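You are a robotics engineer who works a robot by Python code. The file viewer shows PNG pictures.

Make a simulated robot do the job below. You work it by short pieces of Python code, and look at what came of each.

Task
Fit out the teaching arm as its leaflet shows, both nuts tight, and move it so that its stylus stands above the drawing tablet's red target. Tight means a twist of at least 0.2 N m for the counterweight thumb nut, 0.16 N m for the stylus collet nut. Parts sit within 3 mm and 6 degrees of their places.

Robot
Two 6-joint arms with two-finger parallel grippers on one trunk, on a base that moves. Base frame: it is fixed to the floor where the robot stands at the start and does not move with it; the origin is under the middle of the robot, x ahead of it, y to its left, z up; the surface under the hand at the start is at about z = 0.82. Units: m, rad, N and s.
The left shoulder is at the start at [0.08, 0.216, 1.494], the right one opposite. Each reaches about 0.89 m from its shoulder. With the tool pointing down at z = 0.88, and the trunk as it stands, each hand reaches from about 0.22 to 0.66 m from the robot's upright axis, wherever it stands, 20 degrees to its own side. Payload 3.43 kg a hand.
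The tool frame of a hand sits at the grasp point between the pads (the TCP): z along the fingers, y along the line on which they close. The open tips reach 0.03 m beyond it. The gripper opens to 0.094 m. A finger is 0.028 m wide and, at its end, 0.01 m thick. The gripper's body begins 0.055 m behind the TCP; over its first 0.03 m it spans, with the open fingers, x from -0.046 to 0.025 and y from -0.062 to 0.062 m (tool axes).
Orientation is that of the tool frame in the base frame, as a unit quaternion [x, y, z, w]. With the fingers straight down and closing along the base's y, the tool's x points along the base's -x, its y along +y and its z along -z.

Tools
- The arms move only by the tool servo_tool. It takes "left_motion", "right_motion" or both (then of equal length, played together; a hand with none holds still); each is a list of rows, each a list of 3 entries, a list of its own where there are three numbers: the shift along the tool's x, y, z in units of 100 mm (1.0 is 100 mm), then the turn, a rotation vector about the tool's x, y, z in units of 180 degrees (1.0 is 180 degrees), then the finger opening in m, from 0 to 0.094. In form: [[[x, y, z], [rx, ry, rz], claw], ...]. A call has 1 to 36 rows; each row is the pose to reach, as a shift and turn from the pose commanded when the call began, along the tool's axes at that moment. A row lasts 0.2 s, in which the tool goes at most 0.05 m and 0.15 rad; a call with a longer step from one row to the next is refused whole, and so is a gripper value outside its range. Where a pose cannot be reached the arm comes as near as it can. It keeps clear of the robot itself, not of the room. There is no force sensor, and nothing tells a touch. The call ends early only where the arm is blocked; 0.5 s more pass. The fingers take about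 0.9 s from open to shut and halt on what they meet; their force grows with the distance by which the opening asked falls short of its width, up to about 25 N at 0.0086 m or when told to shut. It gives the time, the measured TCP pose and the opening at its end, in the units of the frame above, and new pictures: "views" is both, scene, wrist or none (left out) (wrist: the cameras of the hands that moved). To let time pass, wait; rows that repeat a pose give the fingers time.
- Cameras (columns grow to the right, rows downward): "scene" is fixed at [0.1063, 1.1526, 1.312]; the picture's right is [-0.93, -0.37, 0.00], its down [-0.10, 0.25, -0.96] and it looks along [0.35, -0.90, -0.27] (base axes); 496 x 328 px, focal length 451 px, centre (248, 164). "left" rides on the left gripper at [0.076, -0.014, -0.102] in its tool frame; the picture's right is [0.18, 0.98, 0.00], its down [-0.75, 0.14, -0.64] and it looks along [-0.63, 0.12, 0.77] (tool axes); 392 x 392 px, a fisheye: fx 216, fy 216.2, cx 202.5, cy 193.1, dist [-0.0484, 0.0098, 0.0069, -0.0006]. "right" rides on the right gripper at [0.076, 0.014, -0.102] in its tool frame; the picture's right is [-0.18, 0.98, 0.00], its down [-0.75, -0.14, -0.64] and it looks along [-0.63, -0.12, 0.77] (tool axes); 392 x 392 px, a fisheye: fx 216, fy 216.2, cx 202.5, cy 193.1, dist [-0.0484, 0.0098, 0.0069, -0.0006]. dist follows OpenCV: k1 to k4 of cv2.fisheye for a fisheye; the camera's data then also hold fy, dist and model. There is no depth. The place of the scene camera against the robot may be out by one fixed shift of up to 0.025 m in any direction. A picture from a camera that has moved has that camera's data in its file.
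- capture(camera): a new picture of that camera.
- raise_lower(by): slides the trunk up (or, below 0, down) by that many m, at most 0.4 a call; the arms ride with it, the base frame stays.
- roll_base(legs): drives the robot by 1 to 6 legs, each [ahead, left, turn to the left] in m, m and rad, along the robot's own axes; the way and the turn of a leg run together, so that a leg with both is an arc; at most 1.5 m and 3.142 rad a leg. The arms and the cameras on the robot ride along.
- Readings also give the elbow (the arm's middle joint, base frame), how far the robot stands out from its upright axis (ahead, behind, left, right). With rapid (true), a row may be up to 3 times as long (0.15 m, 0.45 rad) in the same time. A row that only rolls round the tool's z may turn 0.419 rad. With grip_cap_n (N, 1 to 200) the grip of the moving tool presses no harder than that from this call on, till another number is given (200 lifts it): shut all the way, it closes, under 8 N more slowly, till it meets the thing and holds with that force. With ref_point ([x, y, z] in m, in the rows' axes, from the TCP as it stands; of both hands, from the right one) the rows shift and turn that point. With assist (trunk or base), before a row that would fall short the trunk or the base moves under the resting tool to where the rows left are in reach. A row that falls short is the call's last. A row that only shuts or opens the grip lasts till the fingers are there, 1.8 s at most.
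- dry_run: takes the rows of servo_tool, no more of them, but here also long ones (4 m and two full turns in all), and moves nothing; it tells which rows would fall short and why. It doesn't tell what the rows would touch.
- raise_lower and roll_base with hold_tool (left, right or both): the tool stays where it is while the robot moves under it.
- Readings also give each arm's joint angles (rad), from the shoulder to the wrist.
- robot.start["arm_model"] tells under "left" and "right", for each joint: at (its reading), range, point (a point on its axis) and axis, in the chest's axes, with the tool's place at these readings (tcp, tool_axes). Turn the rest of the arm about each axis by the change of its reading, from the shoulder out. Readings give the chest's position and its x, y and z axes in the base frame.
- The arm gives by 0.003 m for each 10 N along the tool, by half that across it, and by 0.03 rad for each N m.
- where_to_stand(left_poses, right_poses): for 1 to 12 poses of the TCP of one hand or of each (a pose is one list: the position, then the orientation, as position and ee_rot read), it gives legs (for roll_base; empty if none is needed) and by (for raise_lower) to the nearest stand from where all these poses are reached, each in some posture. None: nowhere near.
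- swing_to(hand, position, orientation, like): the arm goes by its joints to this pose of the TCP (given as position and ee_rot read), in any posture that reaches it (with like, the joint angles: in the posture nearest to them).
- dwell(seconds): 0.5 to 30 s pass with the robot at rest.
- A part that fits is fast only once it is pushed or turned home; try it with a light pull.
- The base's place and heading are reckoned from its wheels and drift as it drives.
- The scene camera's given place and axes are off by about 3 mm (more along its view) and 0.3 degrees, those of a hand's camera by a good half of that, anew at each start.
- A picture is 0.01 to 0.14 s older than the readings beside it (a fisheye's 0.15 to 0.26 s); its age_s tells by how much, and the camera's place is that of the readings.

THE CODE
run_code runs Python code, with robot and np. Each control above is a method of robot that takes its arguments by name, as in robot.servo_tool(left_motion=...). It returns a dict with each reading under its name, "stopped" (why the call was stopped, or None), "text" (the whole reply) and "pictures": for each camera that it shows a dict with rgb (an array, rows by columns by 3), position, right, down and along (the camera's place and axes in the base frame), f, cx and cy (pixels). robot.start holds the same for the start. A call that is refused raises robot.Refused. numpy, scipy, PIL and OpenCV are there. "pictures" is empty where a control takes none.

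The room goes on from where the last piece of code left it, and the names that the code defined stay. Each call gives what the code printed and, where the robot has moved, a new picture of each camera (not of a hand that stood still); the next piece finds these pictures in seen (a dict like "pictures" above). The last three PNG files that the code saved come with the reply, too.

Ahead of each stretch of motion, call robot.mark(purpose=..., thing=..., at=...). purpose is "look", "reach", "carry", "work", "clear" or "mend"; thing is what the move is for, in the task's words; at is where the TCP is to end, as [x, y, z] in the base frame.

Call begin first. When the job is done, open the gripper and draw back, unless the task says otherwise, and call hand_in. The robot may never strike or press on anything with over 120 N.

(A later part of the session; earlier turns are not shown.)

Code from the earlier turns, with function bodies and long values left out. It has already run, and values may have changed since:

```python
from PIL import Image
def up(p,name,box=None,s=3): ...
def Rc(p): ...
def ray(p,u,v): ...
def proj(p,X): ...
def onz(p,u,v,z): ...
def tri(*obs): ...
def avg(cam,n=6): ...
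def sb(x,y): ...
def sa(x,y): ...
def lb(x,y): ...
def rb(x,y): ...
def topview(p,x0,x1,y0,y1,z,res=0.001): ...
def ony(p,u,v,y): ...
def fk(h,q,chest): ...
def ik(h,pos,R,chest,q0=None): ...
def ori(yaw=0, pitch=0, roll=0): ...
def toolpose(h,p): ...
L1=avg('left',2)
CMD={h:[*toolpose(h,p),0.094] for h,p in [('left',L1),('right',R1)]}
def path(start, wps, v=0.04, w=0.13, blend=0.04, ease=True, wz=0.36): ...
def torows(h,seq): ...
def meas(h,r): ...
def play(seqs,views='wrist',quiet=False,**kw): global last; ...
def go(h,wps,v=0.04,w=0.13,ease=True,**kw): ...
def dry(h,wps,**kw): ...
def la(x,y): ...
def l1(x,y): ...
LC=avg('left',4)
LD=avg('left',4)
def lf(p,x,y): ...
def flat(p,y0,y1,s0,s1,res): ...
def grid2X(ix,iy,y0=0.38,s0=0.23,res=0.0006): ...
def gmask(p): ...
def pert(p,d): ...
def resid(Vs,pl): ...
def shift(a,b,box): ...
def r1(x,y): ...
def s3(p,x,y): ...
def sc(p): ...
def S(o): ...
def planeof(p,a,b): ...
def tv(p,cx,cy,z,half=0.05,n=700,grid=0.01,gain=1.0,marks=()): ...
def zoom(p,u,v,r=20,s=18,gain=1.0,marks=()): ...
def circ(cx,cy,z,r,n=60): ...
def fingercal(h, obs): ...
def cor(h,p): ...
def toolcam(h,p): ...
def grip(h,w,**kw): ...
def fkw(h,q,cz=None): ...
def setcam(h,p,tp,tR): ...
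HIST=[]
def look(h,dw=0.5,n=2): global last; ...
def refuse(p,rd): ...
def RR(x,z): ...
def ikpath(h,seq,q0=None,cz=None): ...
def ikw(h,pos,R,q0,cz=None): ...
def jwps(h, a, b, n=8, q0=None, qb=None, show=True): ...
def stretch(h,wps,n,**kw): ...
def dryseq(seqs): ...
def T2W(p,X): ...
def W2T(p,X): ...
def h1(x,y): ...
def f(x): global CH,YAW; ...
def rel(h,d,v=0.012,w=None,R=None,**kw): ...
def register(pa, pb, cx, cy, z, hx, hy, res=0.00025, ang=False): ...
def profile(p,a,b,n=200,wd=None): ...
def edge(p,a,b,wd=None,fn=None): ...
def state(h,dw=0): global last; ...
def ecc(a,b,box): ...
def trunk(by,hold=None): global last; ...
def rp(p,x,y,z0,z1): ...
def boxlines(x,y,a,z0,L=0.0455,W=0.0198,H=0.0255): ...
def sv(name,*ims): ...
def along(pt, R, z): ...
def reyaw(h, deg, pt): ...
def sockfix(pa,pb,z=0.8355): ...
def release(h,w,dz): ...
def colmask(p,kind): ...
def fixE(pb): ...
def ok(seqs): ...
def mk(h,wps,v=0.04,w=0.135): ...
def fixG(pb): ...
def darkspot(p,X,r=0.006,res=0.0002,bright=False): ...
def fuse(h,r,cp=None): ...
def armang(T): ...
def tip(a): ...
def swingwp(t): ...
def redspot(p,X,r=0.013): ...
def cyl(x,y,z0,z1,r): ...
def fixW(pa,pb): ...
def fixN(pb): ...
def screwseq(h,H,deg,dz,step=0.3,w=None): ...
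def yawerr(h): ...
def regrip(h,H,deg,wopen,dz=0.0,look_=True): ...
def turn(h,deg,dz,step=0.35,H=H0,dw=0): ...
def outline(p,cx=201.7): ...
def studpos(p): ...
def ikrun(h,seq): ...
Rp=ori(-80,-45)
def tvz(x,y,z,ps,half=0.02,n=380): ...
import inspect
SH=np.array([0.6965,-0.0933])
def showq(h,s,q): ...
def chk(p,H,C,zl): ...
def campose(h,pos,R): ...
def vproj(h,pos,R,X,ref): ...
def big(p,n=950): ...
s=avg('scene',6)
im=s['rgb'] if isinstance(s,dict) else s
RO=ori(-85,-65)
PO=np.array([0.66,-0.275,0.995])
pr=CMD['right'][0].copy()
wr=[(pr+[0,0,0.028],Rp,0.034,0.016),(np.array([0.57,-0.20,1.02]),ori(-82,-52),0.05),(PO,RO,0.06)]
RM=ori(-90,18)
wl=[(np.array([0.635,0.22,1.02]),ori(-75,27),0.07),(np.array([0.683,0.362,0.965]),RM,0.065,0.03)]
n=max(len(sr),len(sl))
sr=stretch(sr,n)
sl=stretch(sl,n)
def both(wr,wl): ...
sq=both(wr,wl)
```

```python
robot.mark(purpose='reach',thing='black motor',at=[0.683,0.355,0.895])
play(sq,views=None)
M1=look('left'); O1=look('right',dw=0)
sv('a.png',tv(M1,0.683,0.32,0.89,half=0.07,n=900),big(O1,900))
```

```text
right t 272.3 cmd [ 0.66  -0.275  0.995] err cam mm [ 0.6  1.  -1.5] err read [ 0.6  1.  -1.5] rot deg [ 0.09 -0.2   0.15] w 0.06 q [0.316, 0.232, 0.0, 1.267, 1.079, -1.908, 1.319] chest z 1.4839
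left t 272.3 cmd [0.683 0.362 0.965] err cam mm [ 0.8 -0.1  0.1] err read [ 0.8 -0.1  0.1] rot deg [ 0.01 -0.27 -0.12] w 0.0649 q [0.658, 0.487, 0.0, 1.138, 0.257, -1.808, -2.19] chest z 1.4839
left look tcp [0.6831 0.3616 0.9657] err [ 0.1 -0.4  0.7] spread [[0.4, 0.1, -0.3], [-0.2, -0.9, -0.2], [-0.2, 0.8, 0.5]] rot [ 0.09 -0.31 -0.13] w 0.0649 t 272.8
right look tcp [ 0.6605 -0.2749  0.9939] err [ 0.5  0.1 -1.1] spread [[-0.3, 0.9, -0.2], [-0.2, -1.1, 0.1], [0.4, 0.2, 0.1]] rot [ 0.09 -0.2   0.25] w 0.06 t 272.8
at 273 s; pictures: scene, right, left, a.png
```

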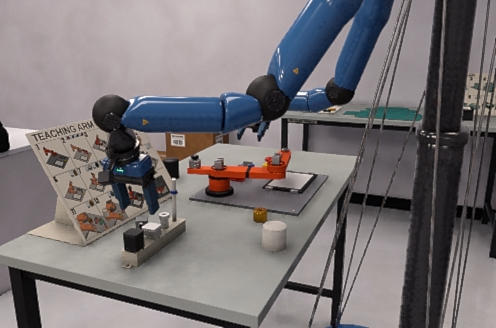

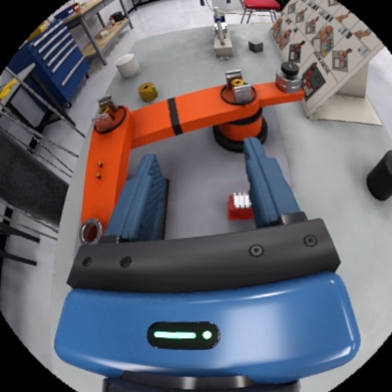

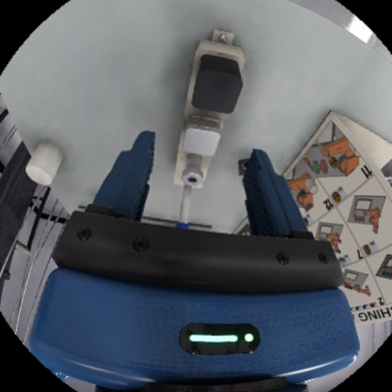

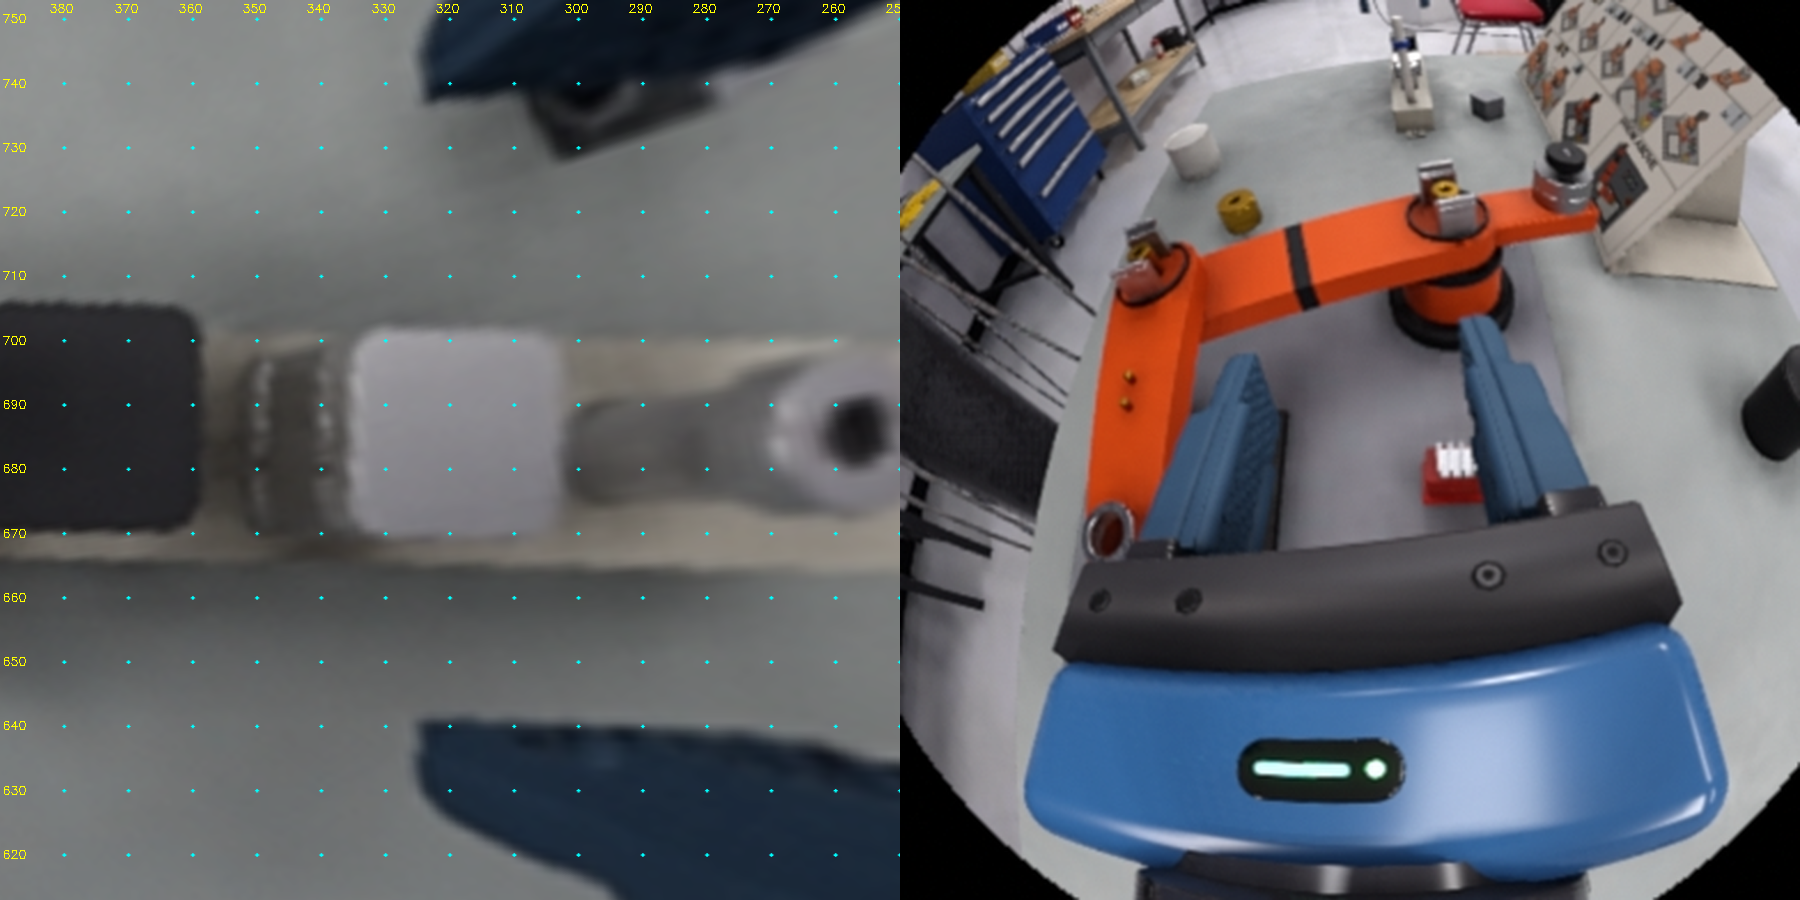

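```python
sv('a.png',zoom(M1,210,110,r=85,s=7,gain=1.8))
sv('b.png',tv(M1,0.683,0.33,0.852,half=0.1,n=950,gain=1.6),tv(L1,0.683,0.33,0.852,half=0.1,n=950,gain=1.6))
print(M1['position'],L1['position'])
```

```text
[0.6698421  0.46342669 1.03889402] [0.5896 0.4551 1.1665]
at 273 s; pictures: a.png, b.png
```

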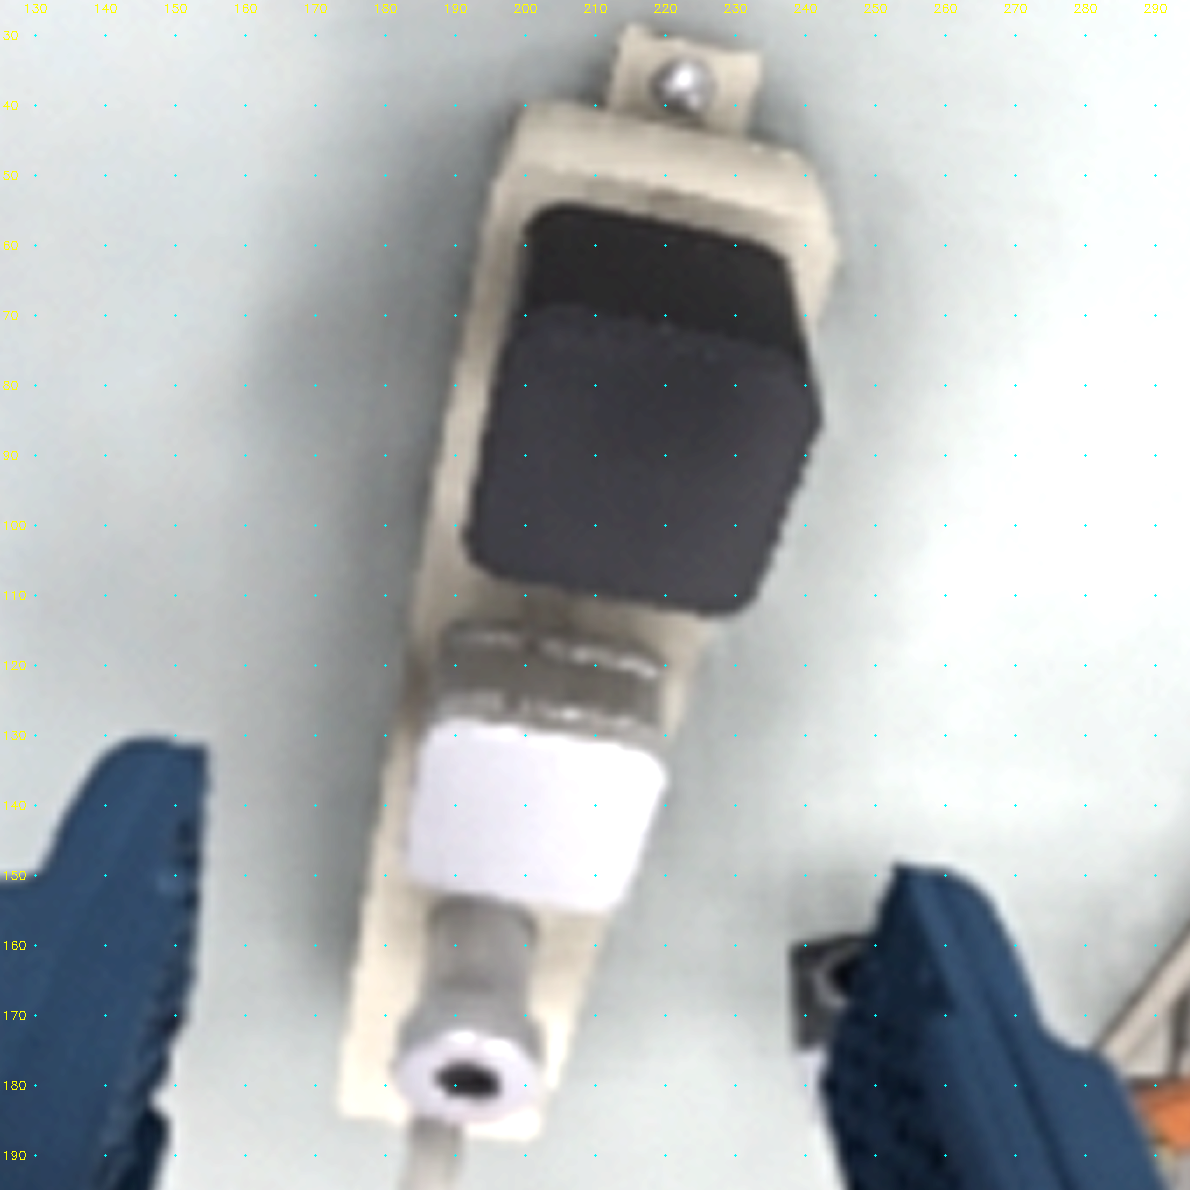

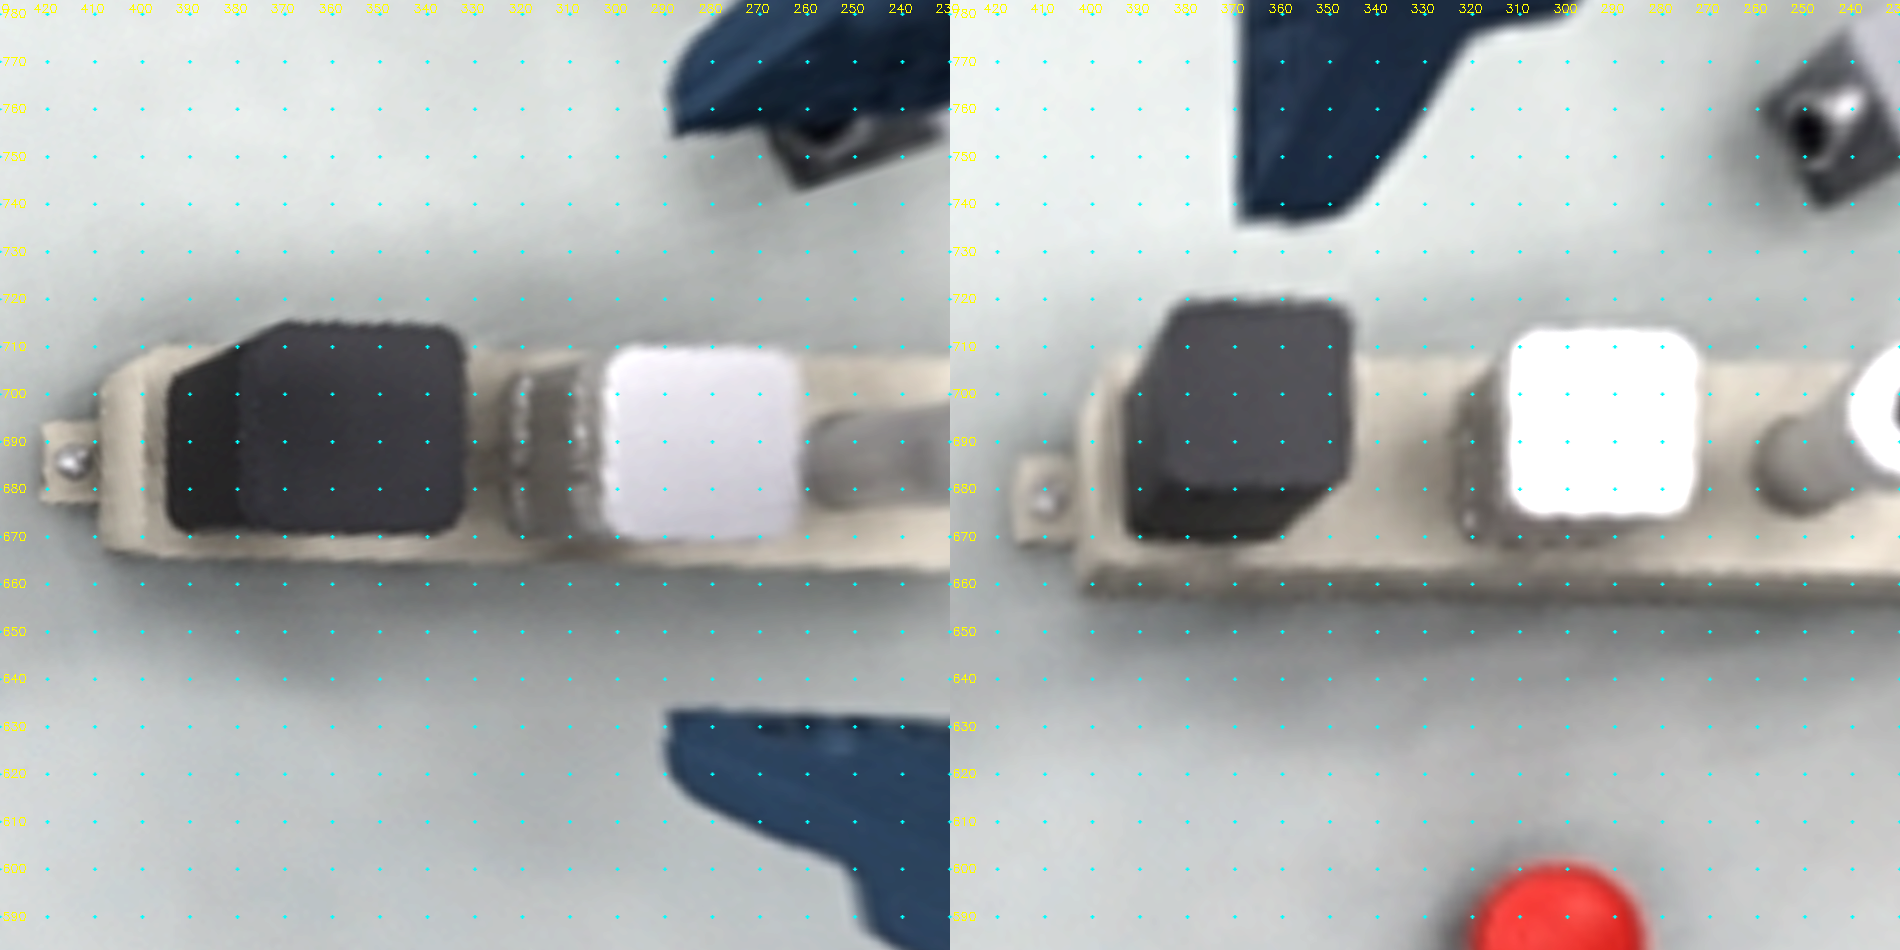

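```python
ql=np.array([0.658,0.487,0,1.138,0.257,-1.808,-2.19])
for pit in (10,18,25,32):
    for nm,pos,yaw in (('sh',[0.695,-0.087,1.025],-76),('sh',[0.695,-0.087,0.988],-76),('mid',[0.62,0.2,1.0],-83),('mid',[0.64,0.03,1.02],-80),('el',[0.52,-0.127,1.035],-82),('el',[0.52,-0.127,0.999],-82),('el8',[0.52,-0.133,1.035],8),('sh14',[0.69,-0.093,1.025],14)):
        r=ikw('left',np.array(pos),ori(yaw,pit),ql); print(pit,nm,np.round(r[0],2),round(r[1],3),np.round(r[2],2))
```

```text
10 sh [-0.36  0.28  0.    1.66  0.15 -1.84 -0.92] 0.0 [ 0.21  0.17 -0.34]
10 sh [-0.36  0.26  0.    1.57  0.14 -1.73 -0.93] 0.0 [ 0.2   0.17 -0.34]
10 mid [ 0.36  0.06  0.    1.87  0.18 -1.97 -1.74] 0.0 [ 0.14  0.24 -0.36]
10 mid [-0.11  0.07  0.    1.92  0.18 -1.94 -1.21] 0.0 [ 0.14  0.21 -0.36]
10 el [-0.68 -0.05  0.    2.11  0.13 -1.93 -0.7 ] 0.0 [ 0.09  0.2  -0.36]
10 el [-0.68 -0.08  0.    2.03  0.12 -1.81 -0.71] 0.0 [ 0.08  0.21 -0.36]
10 el8 [-0.84 -0.02  0.    2.08 -0.16 -1.96  0.92] 0.0 [ 0.1   0.19 -0.36]
10 sh14 [-0.49  0.26  0.    1.69 -0.12 -1.82  0.7 ] 0.0 [ 0.2   0.15 -0.34]
18 sh [-0.31  0.24  0.    1.7   0.27 -1.76 -0.94] 0.0 [ 0.2   0.18 -0.34]
18 sh [-0.31  0.22  0.    1.61  0.27 -1.66 -0.97] 0.0 [ 0.19  0.18 -0.35]
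18 mid [ 0.43  0.08  0.    1.83  0.33 -1.98 -1.76] 0.0 [ 0.14  0.24 -0.36]
18 mid [-0.04  0.05  0.    1.93  0.32 -1.89 -1.24] 0.0 [ 0.13  0.21 -0.36]
18 el [-0.61 -0.11  0.    2.15  0.23 -1.81 -0.73] 0.0 [ 0.08  0.22 -0.36]
18 el [-0.61 -0.14  0.    2.06  0.23 -1.7  -0.76] 0.0 [ 0.07  0.22 -0.36]
18 el8 [-0.92 -0.07  0.    2.11 -0.29 -1.87  0.96] 0.0 [ 0.09  0.21 -0.36]
18 sh14 [-0.54  0.2   0.    1.74 -0.22 -1.72  0.72] 0.0 [ 0.17  0.16 -0.35]
25 sh [-0.26  0.2   0.    1.72  0.38 -1.69 -0.97] 0.0 [ 0.18  0.19 -0.35]
25 sh [-0.26  0.18  0.    1.63  0.38 -1.59 -1.01] 0.0 [ 0.18  0.19 -0.35]
25 mid [ 0.49  0.09  0.    1.78  0.45 -2.   -1.77] 0.0 [ 0.14  0.25 -0.36]
25 mid [ 0.03  0.03  0.    1.92  0.45 -1.85 -1.27] 0.0 [ 0.13  0.22 -0.36]
25 el [-0.55 -0.16  0.    2.17  0.33 -1.71 -0.78] 0.0 [ 0.06  0.23 -0.36]
25 el [-0.55 -0.19  0.    2.08  0.33 -1.6  -0.82] 0.0 [ 0.05  0.23 -0.36]
25 el8 [-0.99 -0.11  0.    2.12 -0.4  -1.79  1.  ] 0.0 [ 0.08  0.22 -0.36]
25 sh14 [-0.58  0.16  0.    1.78 -0.32 -1.63  0.76] 0.0 [ 0.16  0.16 -0.35]
32 sh [-0.21  0.17  0.    1.73  0.5  -1.62 -1.01] 0.0 [ 0.17  0.2  -0.35]
32 sh [-0.21  0.15  0.    1.63  0.5  -1.52 -1.07] 0.0 [ 0.17  0.2  -0.35]
32 mid [ 0.54  0.11  0.    1.72  0.56 -2.01 -1.79] 0.001 [ 0.14  0.26 -0.36]
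32 mid [ 0.09  0.01  0.    1.9   0.57 -1.81 -1.31] 0.0 [ 0.12  0.22 -0.36]
32 el [-0.49 -0.21  0.    2.17  0.44 -1.61 -0.84] 0.0 [ 0.04  0.24 -0.36]
32 el [-0.49 -0.24  0.    2.08  0.44 -1.5  -0.89] 0.0 [ 0.04  0.24 -0.36]
32 el8 [-1.06 -0.14  0.    2.11 -0.52 -1.72  1.05] 0.0 [ 0.07  0.23 -0.36]
32 sh14 [-0.62  0.11  0.    1.8  -0.42 -1.53  0.8 ] 0.0 [ 0.14  0.17 -0.36]
at 273 s; pictures: none, as the robot has not moved
```

```python
RM=ori(-91,18)
BM=np.array([0.688,0.3775,0.891])
pg=np.array([0.688,0.3835,0.902])
go('left',[(pg+[0,0,0.03],RM,0.058,0.025),(pg,RM,0.055,0.014)],views=None)
M2=look('left')
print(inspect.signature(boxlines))
sv('a.png',tv(M2,0.688,0.3775,0.891,half=0.04,n=800,gain=1.8,marks=[(0.688,0.3775,0.035,0.035,-1)]),tv(M2,0.688,0.3775,0.852,half=0.04,n=800,gain=1.8,marks=[(0.688,0.3775,0.035,0.035,-1)]))
```

```text
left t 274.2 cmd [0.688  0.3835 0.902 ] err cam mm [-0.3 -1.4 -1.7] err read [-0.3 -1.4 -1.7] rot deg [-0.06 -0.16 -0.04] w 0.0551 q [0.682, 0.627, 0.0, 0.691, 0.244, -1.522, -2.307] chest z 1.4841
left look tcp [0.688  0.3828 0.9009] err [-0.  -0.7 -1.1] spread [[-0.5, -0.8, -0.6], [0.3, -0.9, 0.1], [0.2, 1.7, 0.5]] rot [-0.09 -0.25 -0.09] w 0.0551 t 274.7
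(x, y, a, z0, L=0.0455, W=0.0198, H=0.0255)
at 275 s; pictures: scene, left, a.png
```

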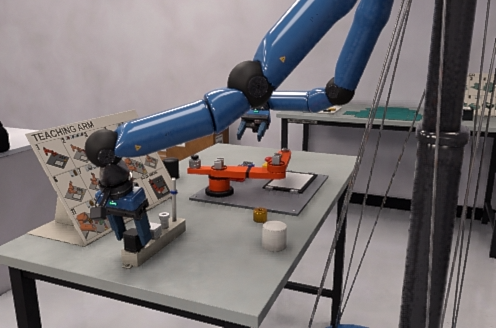

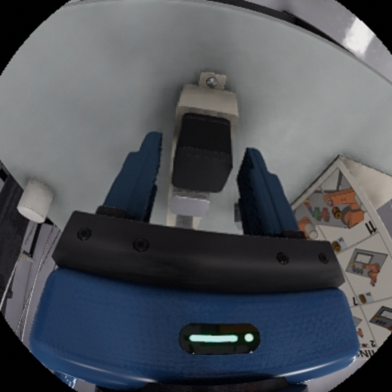

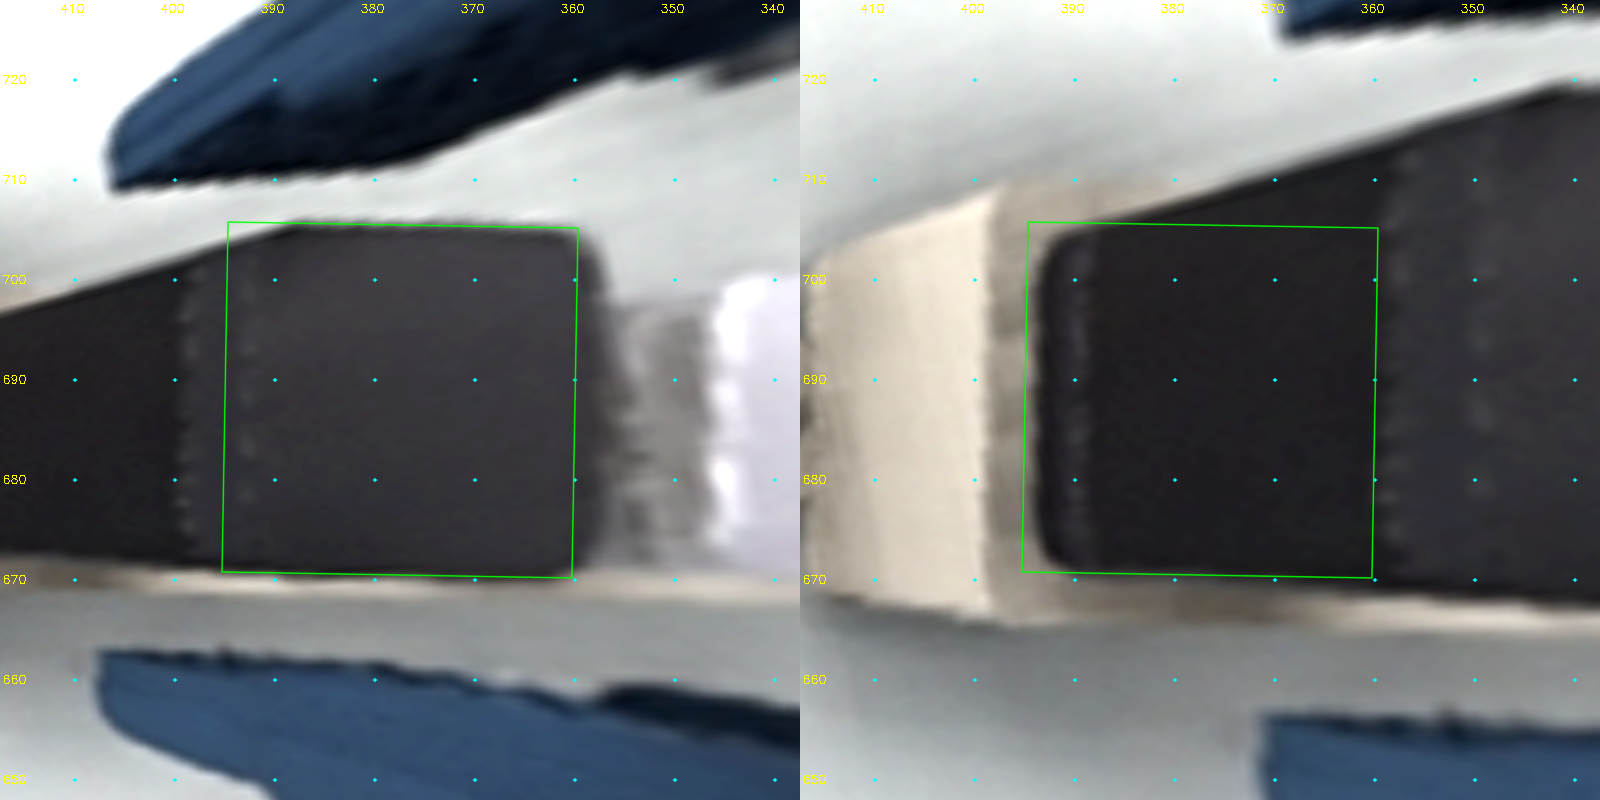

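```python
grip('left',0.0)
M3=look('left')
def sq3(c,yaw,z0,z1,a=0.035,rc=0.004):
    t=np.radians(yaw); e1=np.array([np.cos(t),np.sin(t)]); e2=np.array([-np.sin(t),np.cos(t)])
    pts=[]
    for k,(i,j) in enumerate([(1,1),(-1,1),(-1,-1),(1,-1)]):
        for ph in np.linspace(0,np.pi/2,5):
            an=k*np.pi/2+ph
            pts.append(np.array(c[:2])+e1*(i*(a/2-rc)+rc*np.cos(an))+e2*(j*(a/2-rc)+rc*np.sin(an)))
    pts.append(pts[0]); P=[]
    for A,B in zip(pts[:-1],pts[1:]):
        for f in np.linspace(0,1,4,endpoint=False): P.append(A+(B-A)*f)
    P.append(P[0]); P=np.array(P)
    return [np.c_[P,np.full(len(P),z0)],np.c_[P,np.full(len(P),z1)]]
mm=sq3([0.688,0.3786],-1,0.855,0.894)
sv('a.png',zoom(M1,217,85,r=40,s=8,gain=2.2,marks=mm),zoom(M2,203,152,r=45,s=7,gain=2.2,marks=mm),zoom(M3,203,152,r=45,s=7,gain=2.2,marks=mm))
```

```text
left width 0.0348 t 275.9
left look tcp [0.6884 0.3829 0.9011] err [ 0.4 -0.6 -0.9] spread [[-0.5, -0.7, -0.4], [0.3, -1.1, -0.2], [0.2, 1.8, 0.6]] rot [-0.11 -0.26 -0.07] w 0.0348 t 276.4
at 276 s; pictures: scene, left, a.png
```

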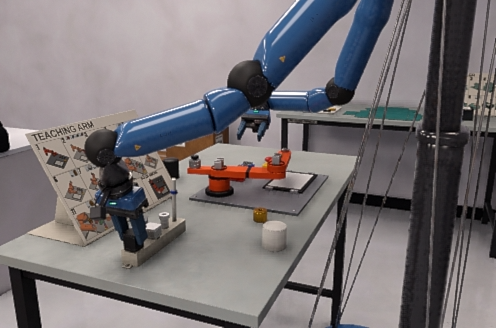

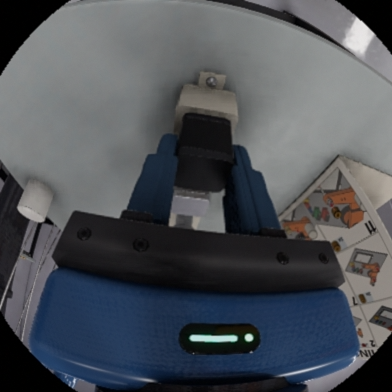

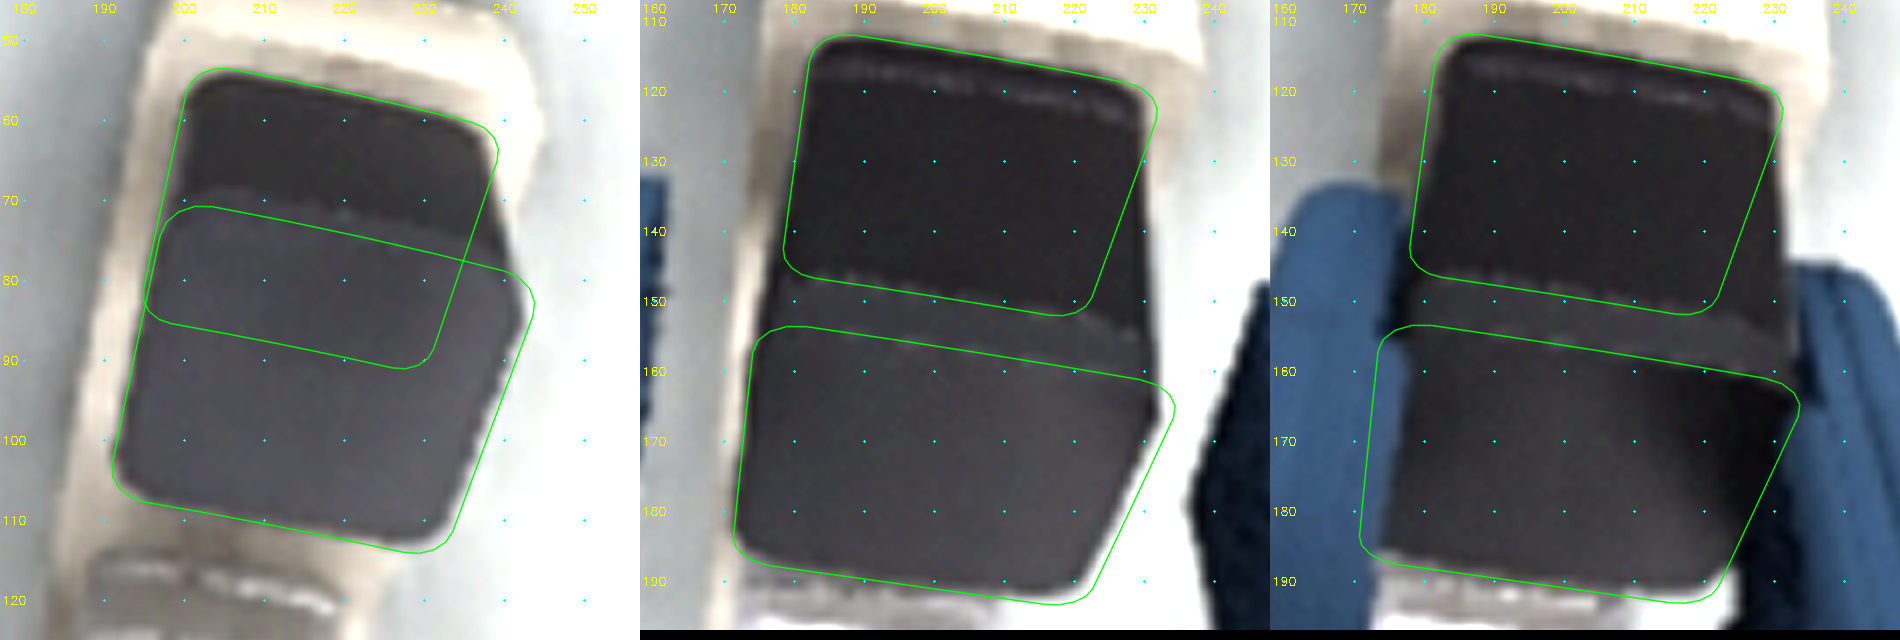

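```python
HM=W2T(M3,np.array([0.6878,0.3785,0.855])); print(HM)
RS_=ori(-77,18)
tgt=np.r_[SH,0.938]-RS_@HM; print(tgt)
p0=CMD['left'][0].copy()
wl=[(p0+[0,0,0.032],RM,0.0,0.012),(np.array([0.625,0.30,0.975]),ori(-88,18),0.0),(np.array([0.615,0.17,0.995]),ori(-83,18),0.0),(np.array([0.675,-0.01,1.022]),ori(-78,18),0.0),(tgt+[0,0,0.038],RS_,0.0,0.03)]
s=mk('left',wl)
if ok({'left':s}):
    robot.mark(purpose='carry',thing='black motor',at=list(map(float,tgt)))
    go('left',wl,views=None)
    M4=look('left'); O2=look('right',dw=0)
    Xm=T2W(M4,HM); print(Xm)
    mm=sq3(Xm,13,Xm[2],Xm[2]+0.039)
    u,v=proj(O2,np.r_[SH,0.965])
    sv('a.png',zoom(M4,205,125,r=70,s=6,gain=1.6,marks=mm+[circ(*SH,0.9355,0.008)]),zoom(O2,u,v,r=35,s=12,gain=1.3,marks=mm+[circ(*SH,0.9355,0.008)]))
```

```text
[ 0.01010485 -0.00071781  0.04519443]
[ 0.69621962 -0.0888946   0.98410502]
left t 280.4 cmd [ 0.6962 -0.0889  1.0221] err cam mm [ 2.7 -0.1 -0.6] err read [ 2.7 -0.1 -0.6] rot deg [-0.26 -0.07 -0.25] w 0.0348 q [-0.307, 0.251, 0.0, 1.67, 0.278, -1.749, -0.963] chest z 1.4841
left look tcp [ 0.6986 -0.0881  1.0213] err [ 2.3  0.8 -0.8] spread [[0.2, -0.6, 0.1], [-0.1, -0.8, 0.3], [-0.1, 1.4, -0.3]] rot [-0.22 -0.06 -0.21] w 0.0348 t 280.9
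right look tcp [ 0.6607 -0.275   0.9937] err [ 0.7  0.  -1.3] spread [[-0.2, 0.8, -0.2], [-0.4, -1.0, 0.2], [0.6, 0.2, 0.0]] rot [ 0.13 -0.18  0.24] w 0.06 t 280.9
[ 0.69886823 -0.09267259  0.97524218]
at 281 s; pictures: scene, left, a.png
```

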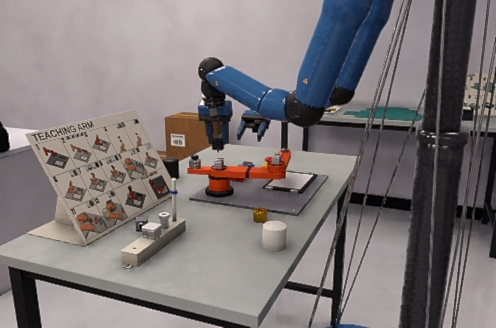

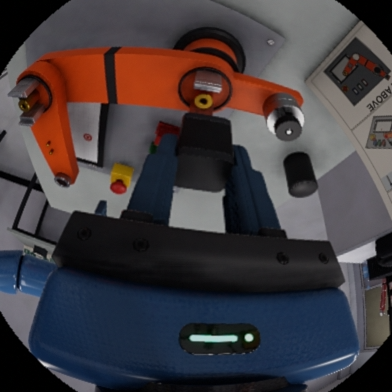

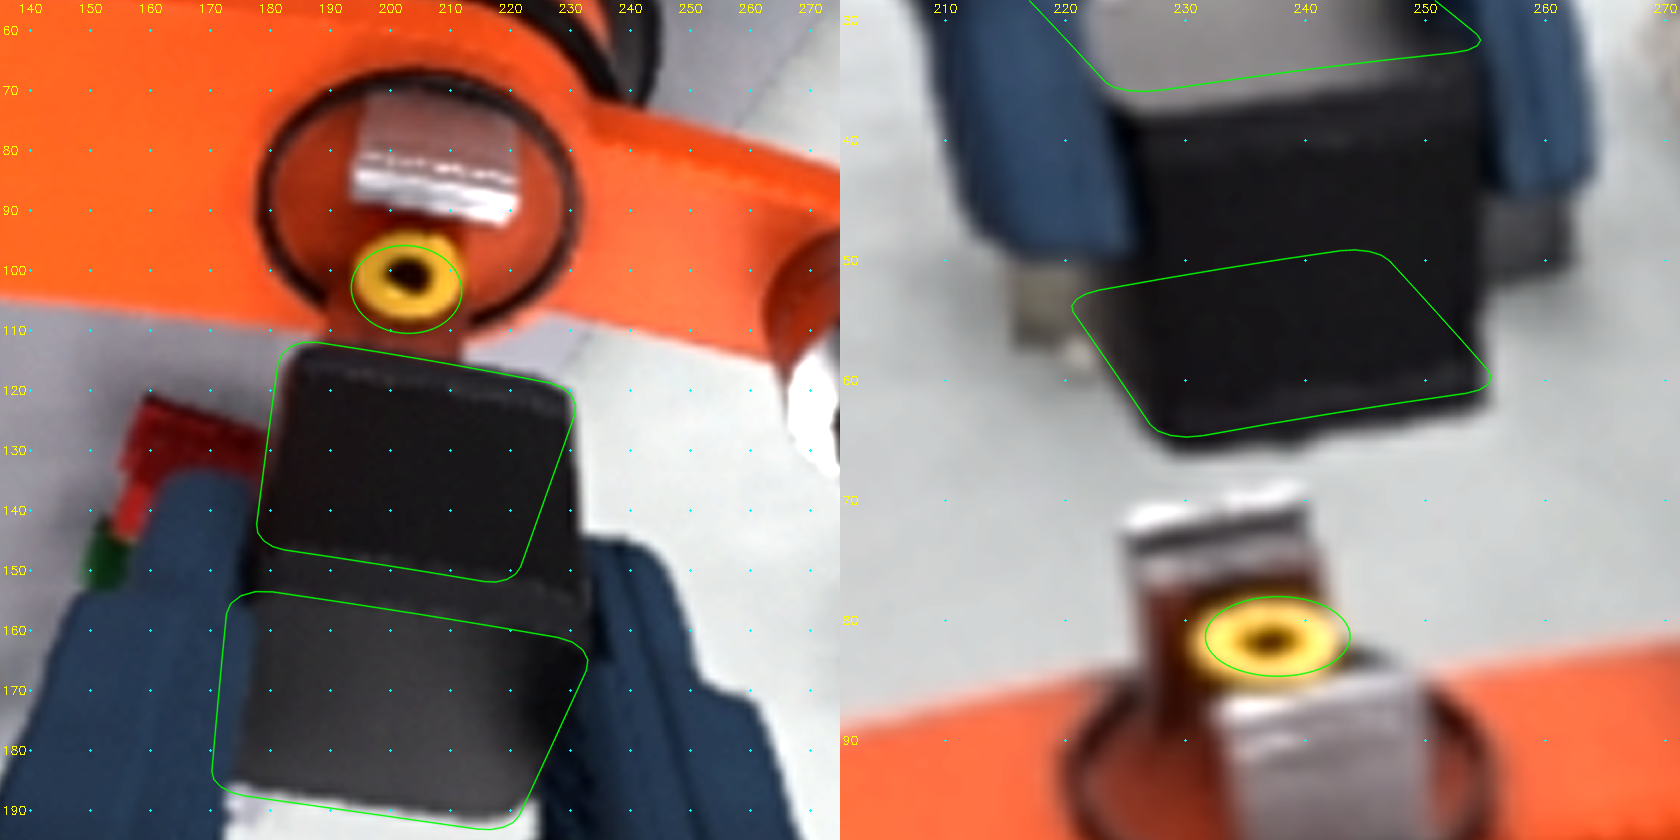

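```python
SHL=np.array([0.6967,-0.0908])
d=np.r_[SHL-Xm[:2],0]; p0=CMD['left'][0].copy()
go('left',[(p0+d+[0,0,-0.008],RS_,0.0,0.01),(p0+d+[0,0,-0.023],RS_,0.0,0.008)],views=None)
M5=look('left'); O3=look('right',dw=0)
def mchk(M,O,H,C,CR,yaw,zc,hh,r=35):
    Xm=T2W(M,H); print('held',np.round(Xm,4),'d',np.round((C-Xm[:2])*1e3,1))
    t=np.radians(yaw); e1=np.array([np.cos(t),np.sin(t),0]); e2=np.array([-np.sin(t),np.cos(t),0])
    def lips(C,dz=0):
        c=np.r_[C,zc+0.0075+dz]
        return [np.array([c+s*e2*y+e1*x for x,y in [(-.0107,.018),(.0107,.018),(.0107,.0205),(-.0107,.0205),(-.0107,.018)]]) for s in (1,-1)]
    mm=sq3(Xm,yaw,Xm[2],Xm[2]+hh)[:1]
    dl=np.r_[C-CR,0.0007]
    mr=sq3(Xm-dl,yaw,Xm[2]-dl[2],Xm[2]+hh)[:1]
    u,v=proj(O,np.r_[CR,zc+0.012]); u2,v2=proj(M,np.r_[C,zc+0.008])
    return zoom(M,u2,v2-8,r=42,s=10,gain=1.5,marks=mm+lips(C,0.0007)+[circ(*C,zc+0.0007,0.008)]),zoom(O,u,v,r=26,s=16,gain=1.3,marks=mr+lips(CR)+[circ(*CR,zc,0.008)])
sv('a.png',*mchk(M5,O3,HM,SHL,SH,13,0.9355,0.039))
```

```text
left t 282.2 cmd [ 0.6941 -0.087   0.9991] err cam mm [ 1.2  1.1 -1.3] err read [ 1.2  1.1 -1.3] rot deg [-0.26 -0.07 -0.25] w 0.0348 q [-0.304, 0.229, 0.0, 1.627, 0.276, -1.686, -0.984] chest z 1.4841
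left look tcp [ 0.6957 -0.0869  0.9988] err [ 1.7  0.1 -0.3] spread [[-0.4, 1.0, -0.9], [0.1, -0.8, -0.1], [0.3, -0.2, 1.0]] rot [-0.27 -0.1  -0.22] w 0.0348 t 282.7
right look tcp [ 0.6606 -0.2749  0.9937] err [ 0.6  0.1 -1.3] spread [[-0.2, 0.8, -0.2], [-0.3, -1.0, 0.2], [0.5, 0.2, 0.0]] rot [ 0.13 -0.18  0.24] w 0.06 t 282.7
held [ 0.696  -0.0915  0.9527] d [0.7 0.7]
at 283 s; pictures: scene, left, a.png
```

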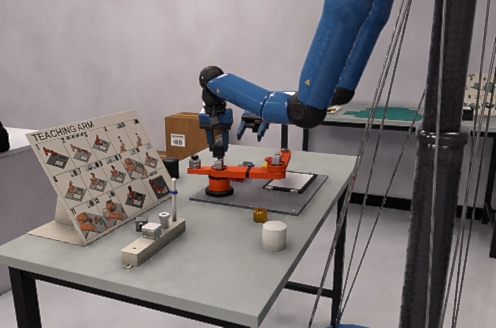

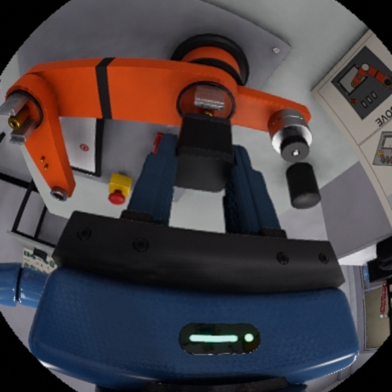

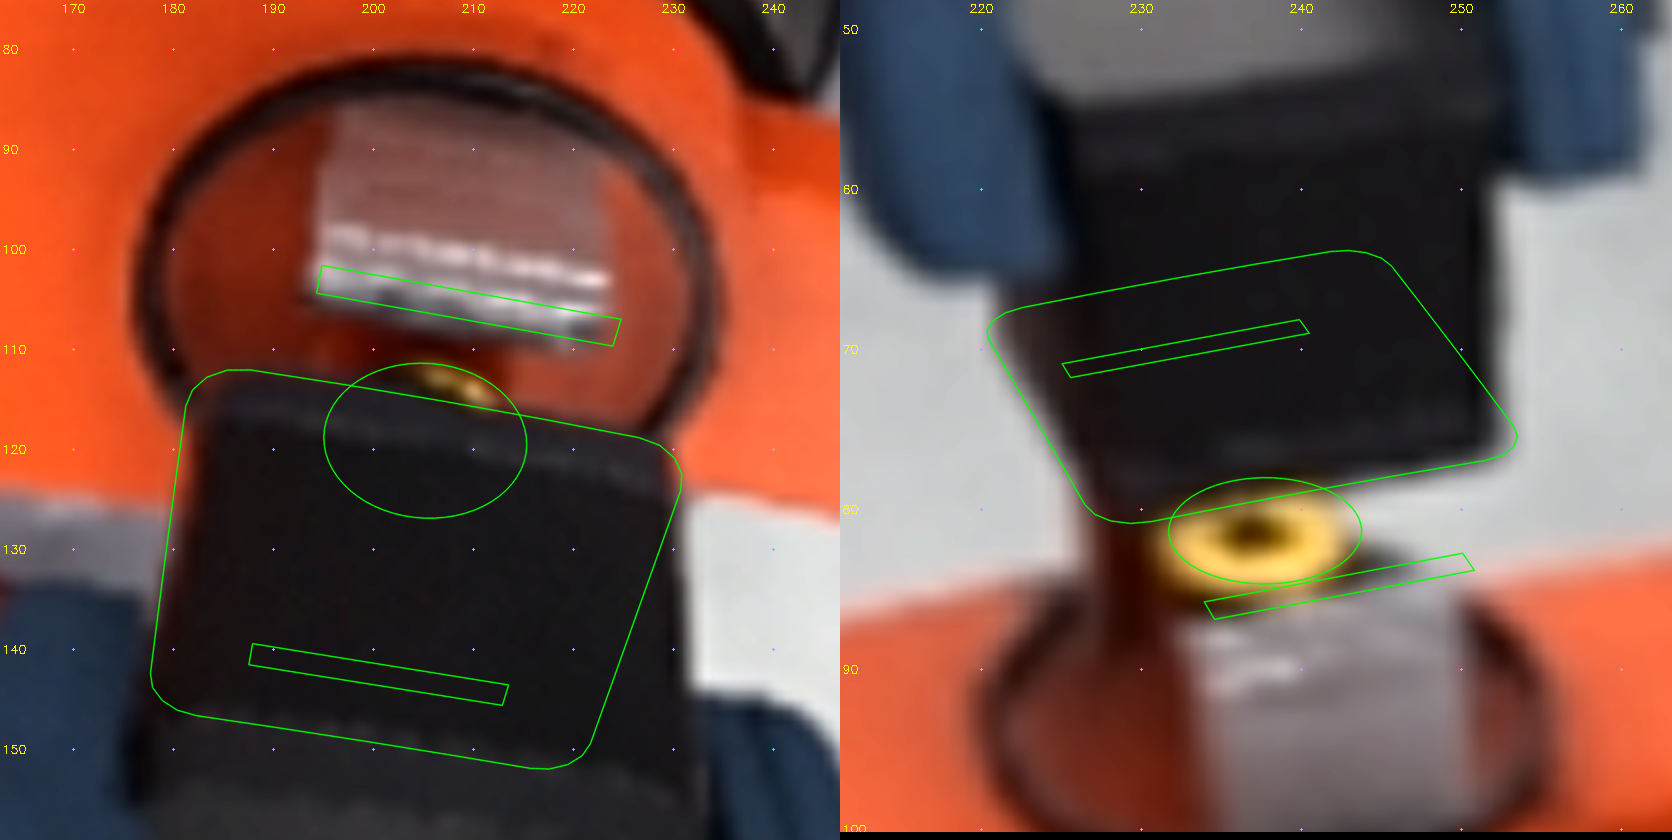

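```python
SHL=np.array([0.6961,-0.0908])
robot.mark(purpose='work',thing='black motor',at=list(map(float,CMD['left'][0]+[0,0,-0.014])))
rel('left',[0,0.0005,-0.0125],v=0.003)
M6=look('left'); O4=look('right',dw=0)
sv('a.png',*mchk(M6,O4,HM,SHL,SH,13,0.9355,0.039))
```

```text
left look tcp [ 0.6953 -0.087   0.9901] err [ 1.3 -0.4  3.5] spread [[0.1, -1.0, 0.2], [0.0, -0.2, -0.0], [-0.1, 1.2, -0.1]] rot [-0.07 -0.28  0.09] w 0.0348 t 284.7
right look tcp [ 0.6604 -0.2757  0.9946] err [ 0.4 -0.7 -0.4] spread [[0.3, 0.3, 0.5], [-0.1, -0.2, -0.7], [-0.2, -0.1, 0.2]] rot [ 0.14 -0.25  0.21] w 0.06 t 284.7
held [ 0.6958 -0.0914  0.944 ] d [0.3 0.6]
at 285 s; pictures: scene, left, a.png
```

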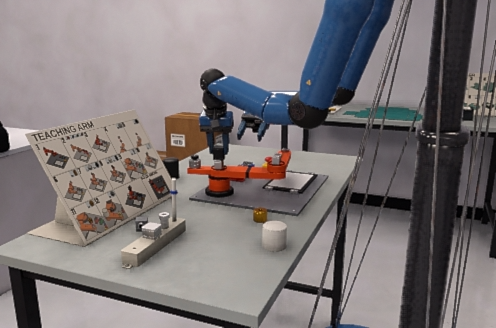

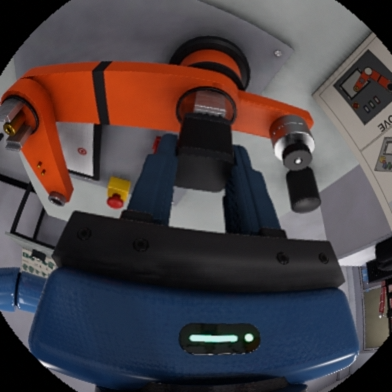

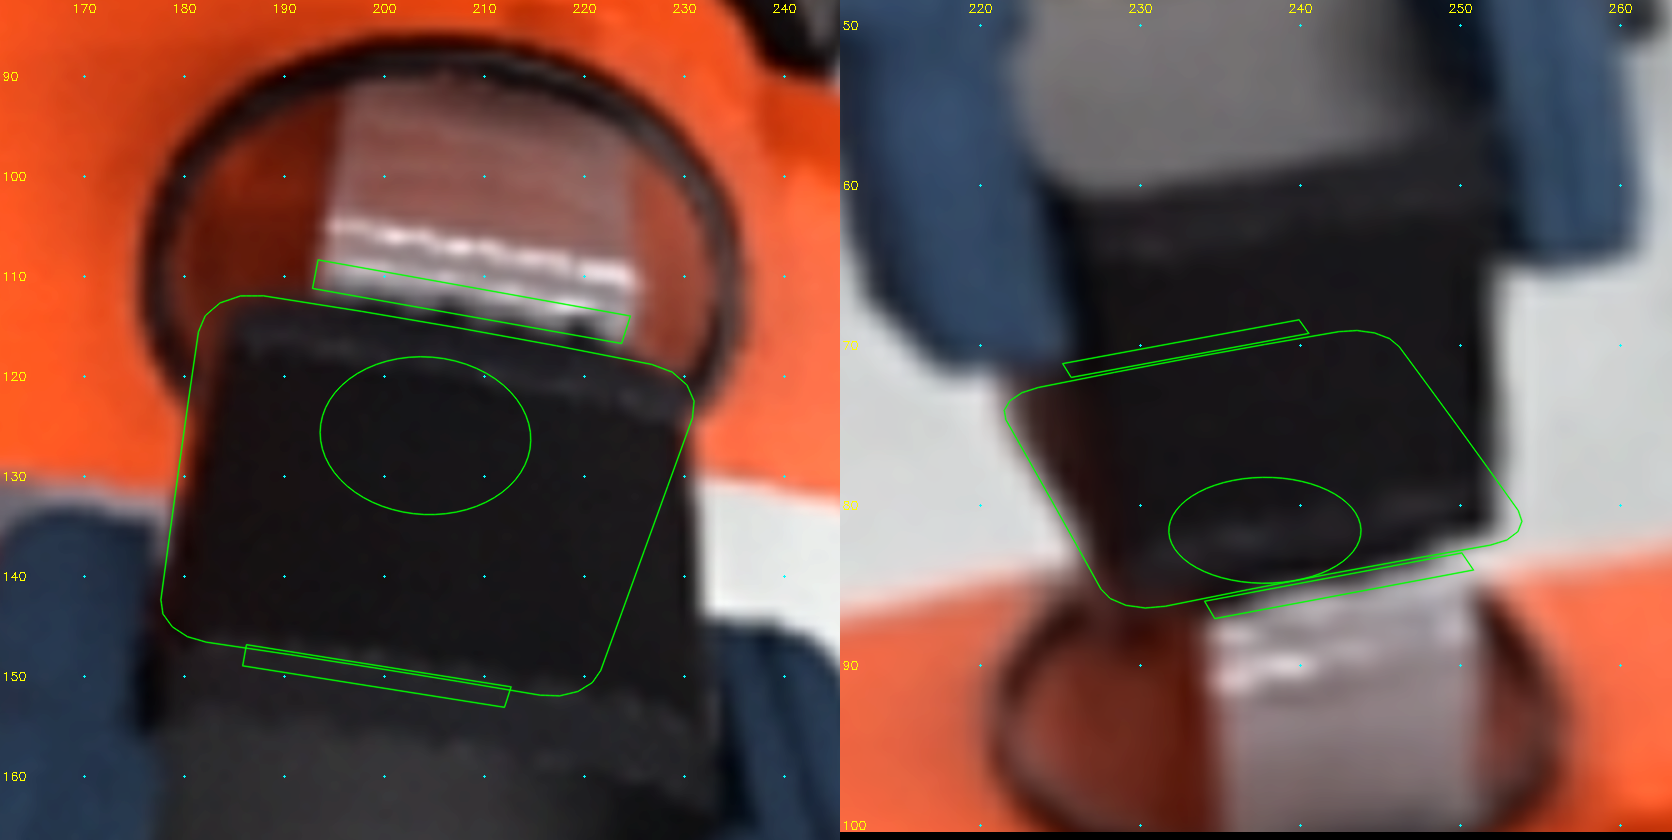

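```python
sv('a.png',tv(O3,0.62,-0.11,0.9135,half=0.17,n=950,grid=0.02),tv(O4,0.62,-0.11,0.9135,half=0.17,n=950,grid=0.02))
a=tv(M5,SHL[0],SHL[1],0.9437,half=0.035,n=900,grid=0.005,gain=1.5); b=tv(M6,SHL[0],SHL[1],0.9437,half=0.035,n=900,grid=0.005,gain=1.5)
sv('b.png',a,b)
d=np.abs(O3['rgb'].astype(int)-O4['rgb'].astype(int)).clip(0,60)*4
sv('c.png',np.array(Image.fromarray(d.astype(np.uint8)).resize((900,900))))
```

```text
at 285 s; pictures: a.png, b.png, c.png
```

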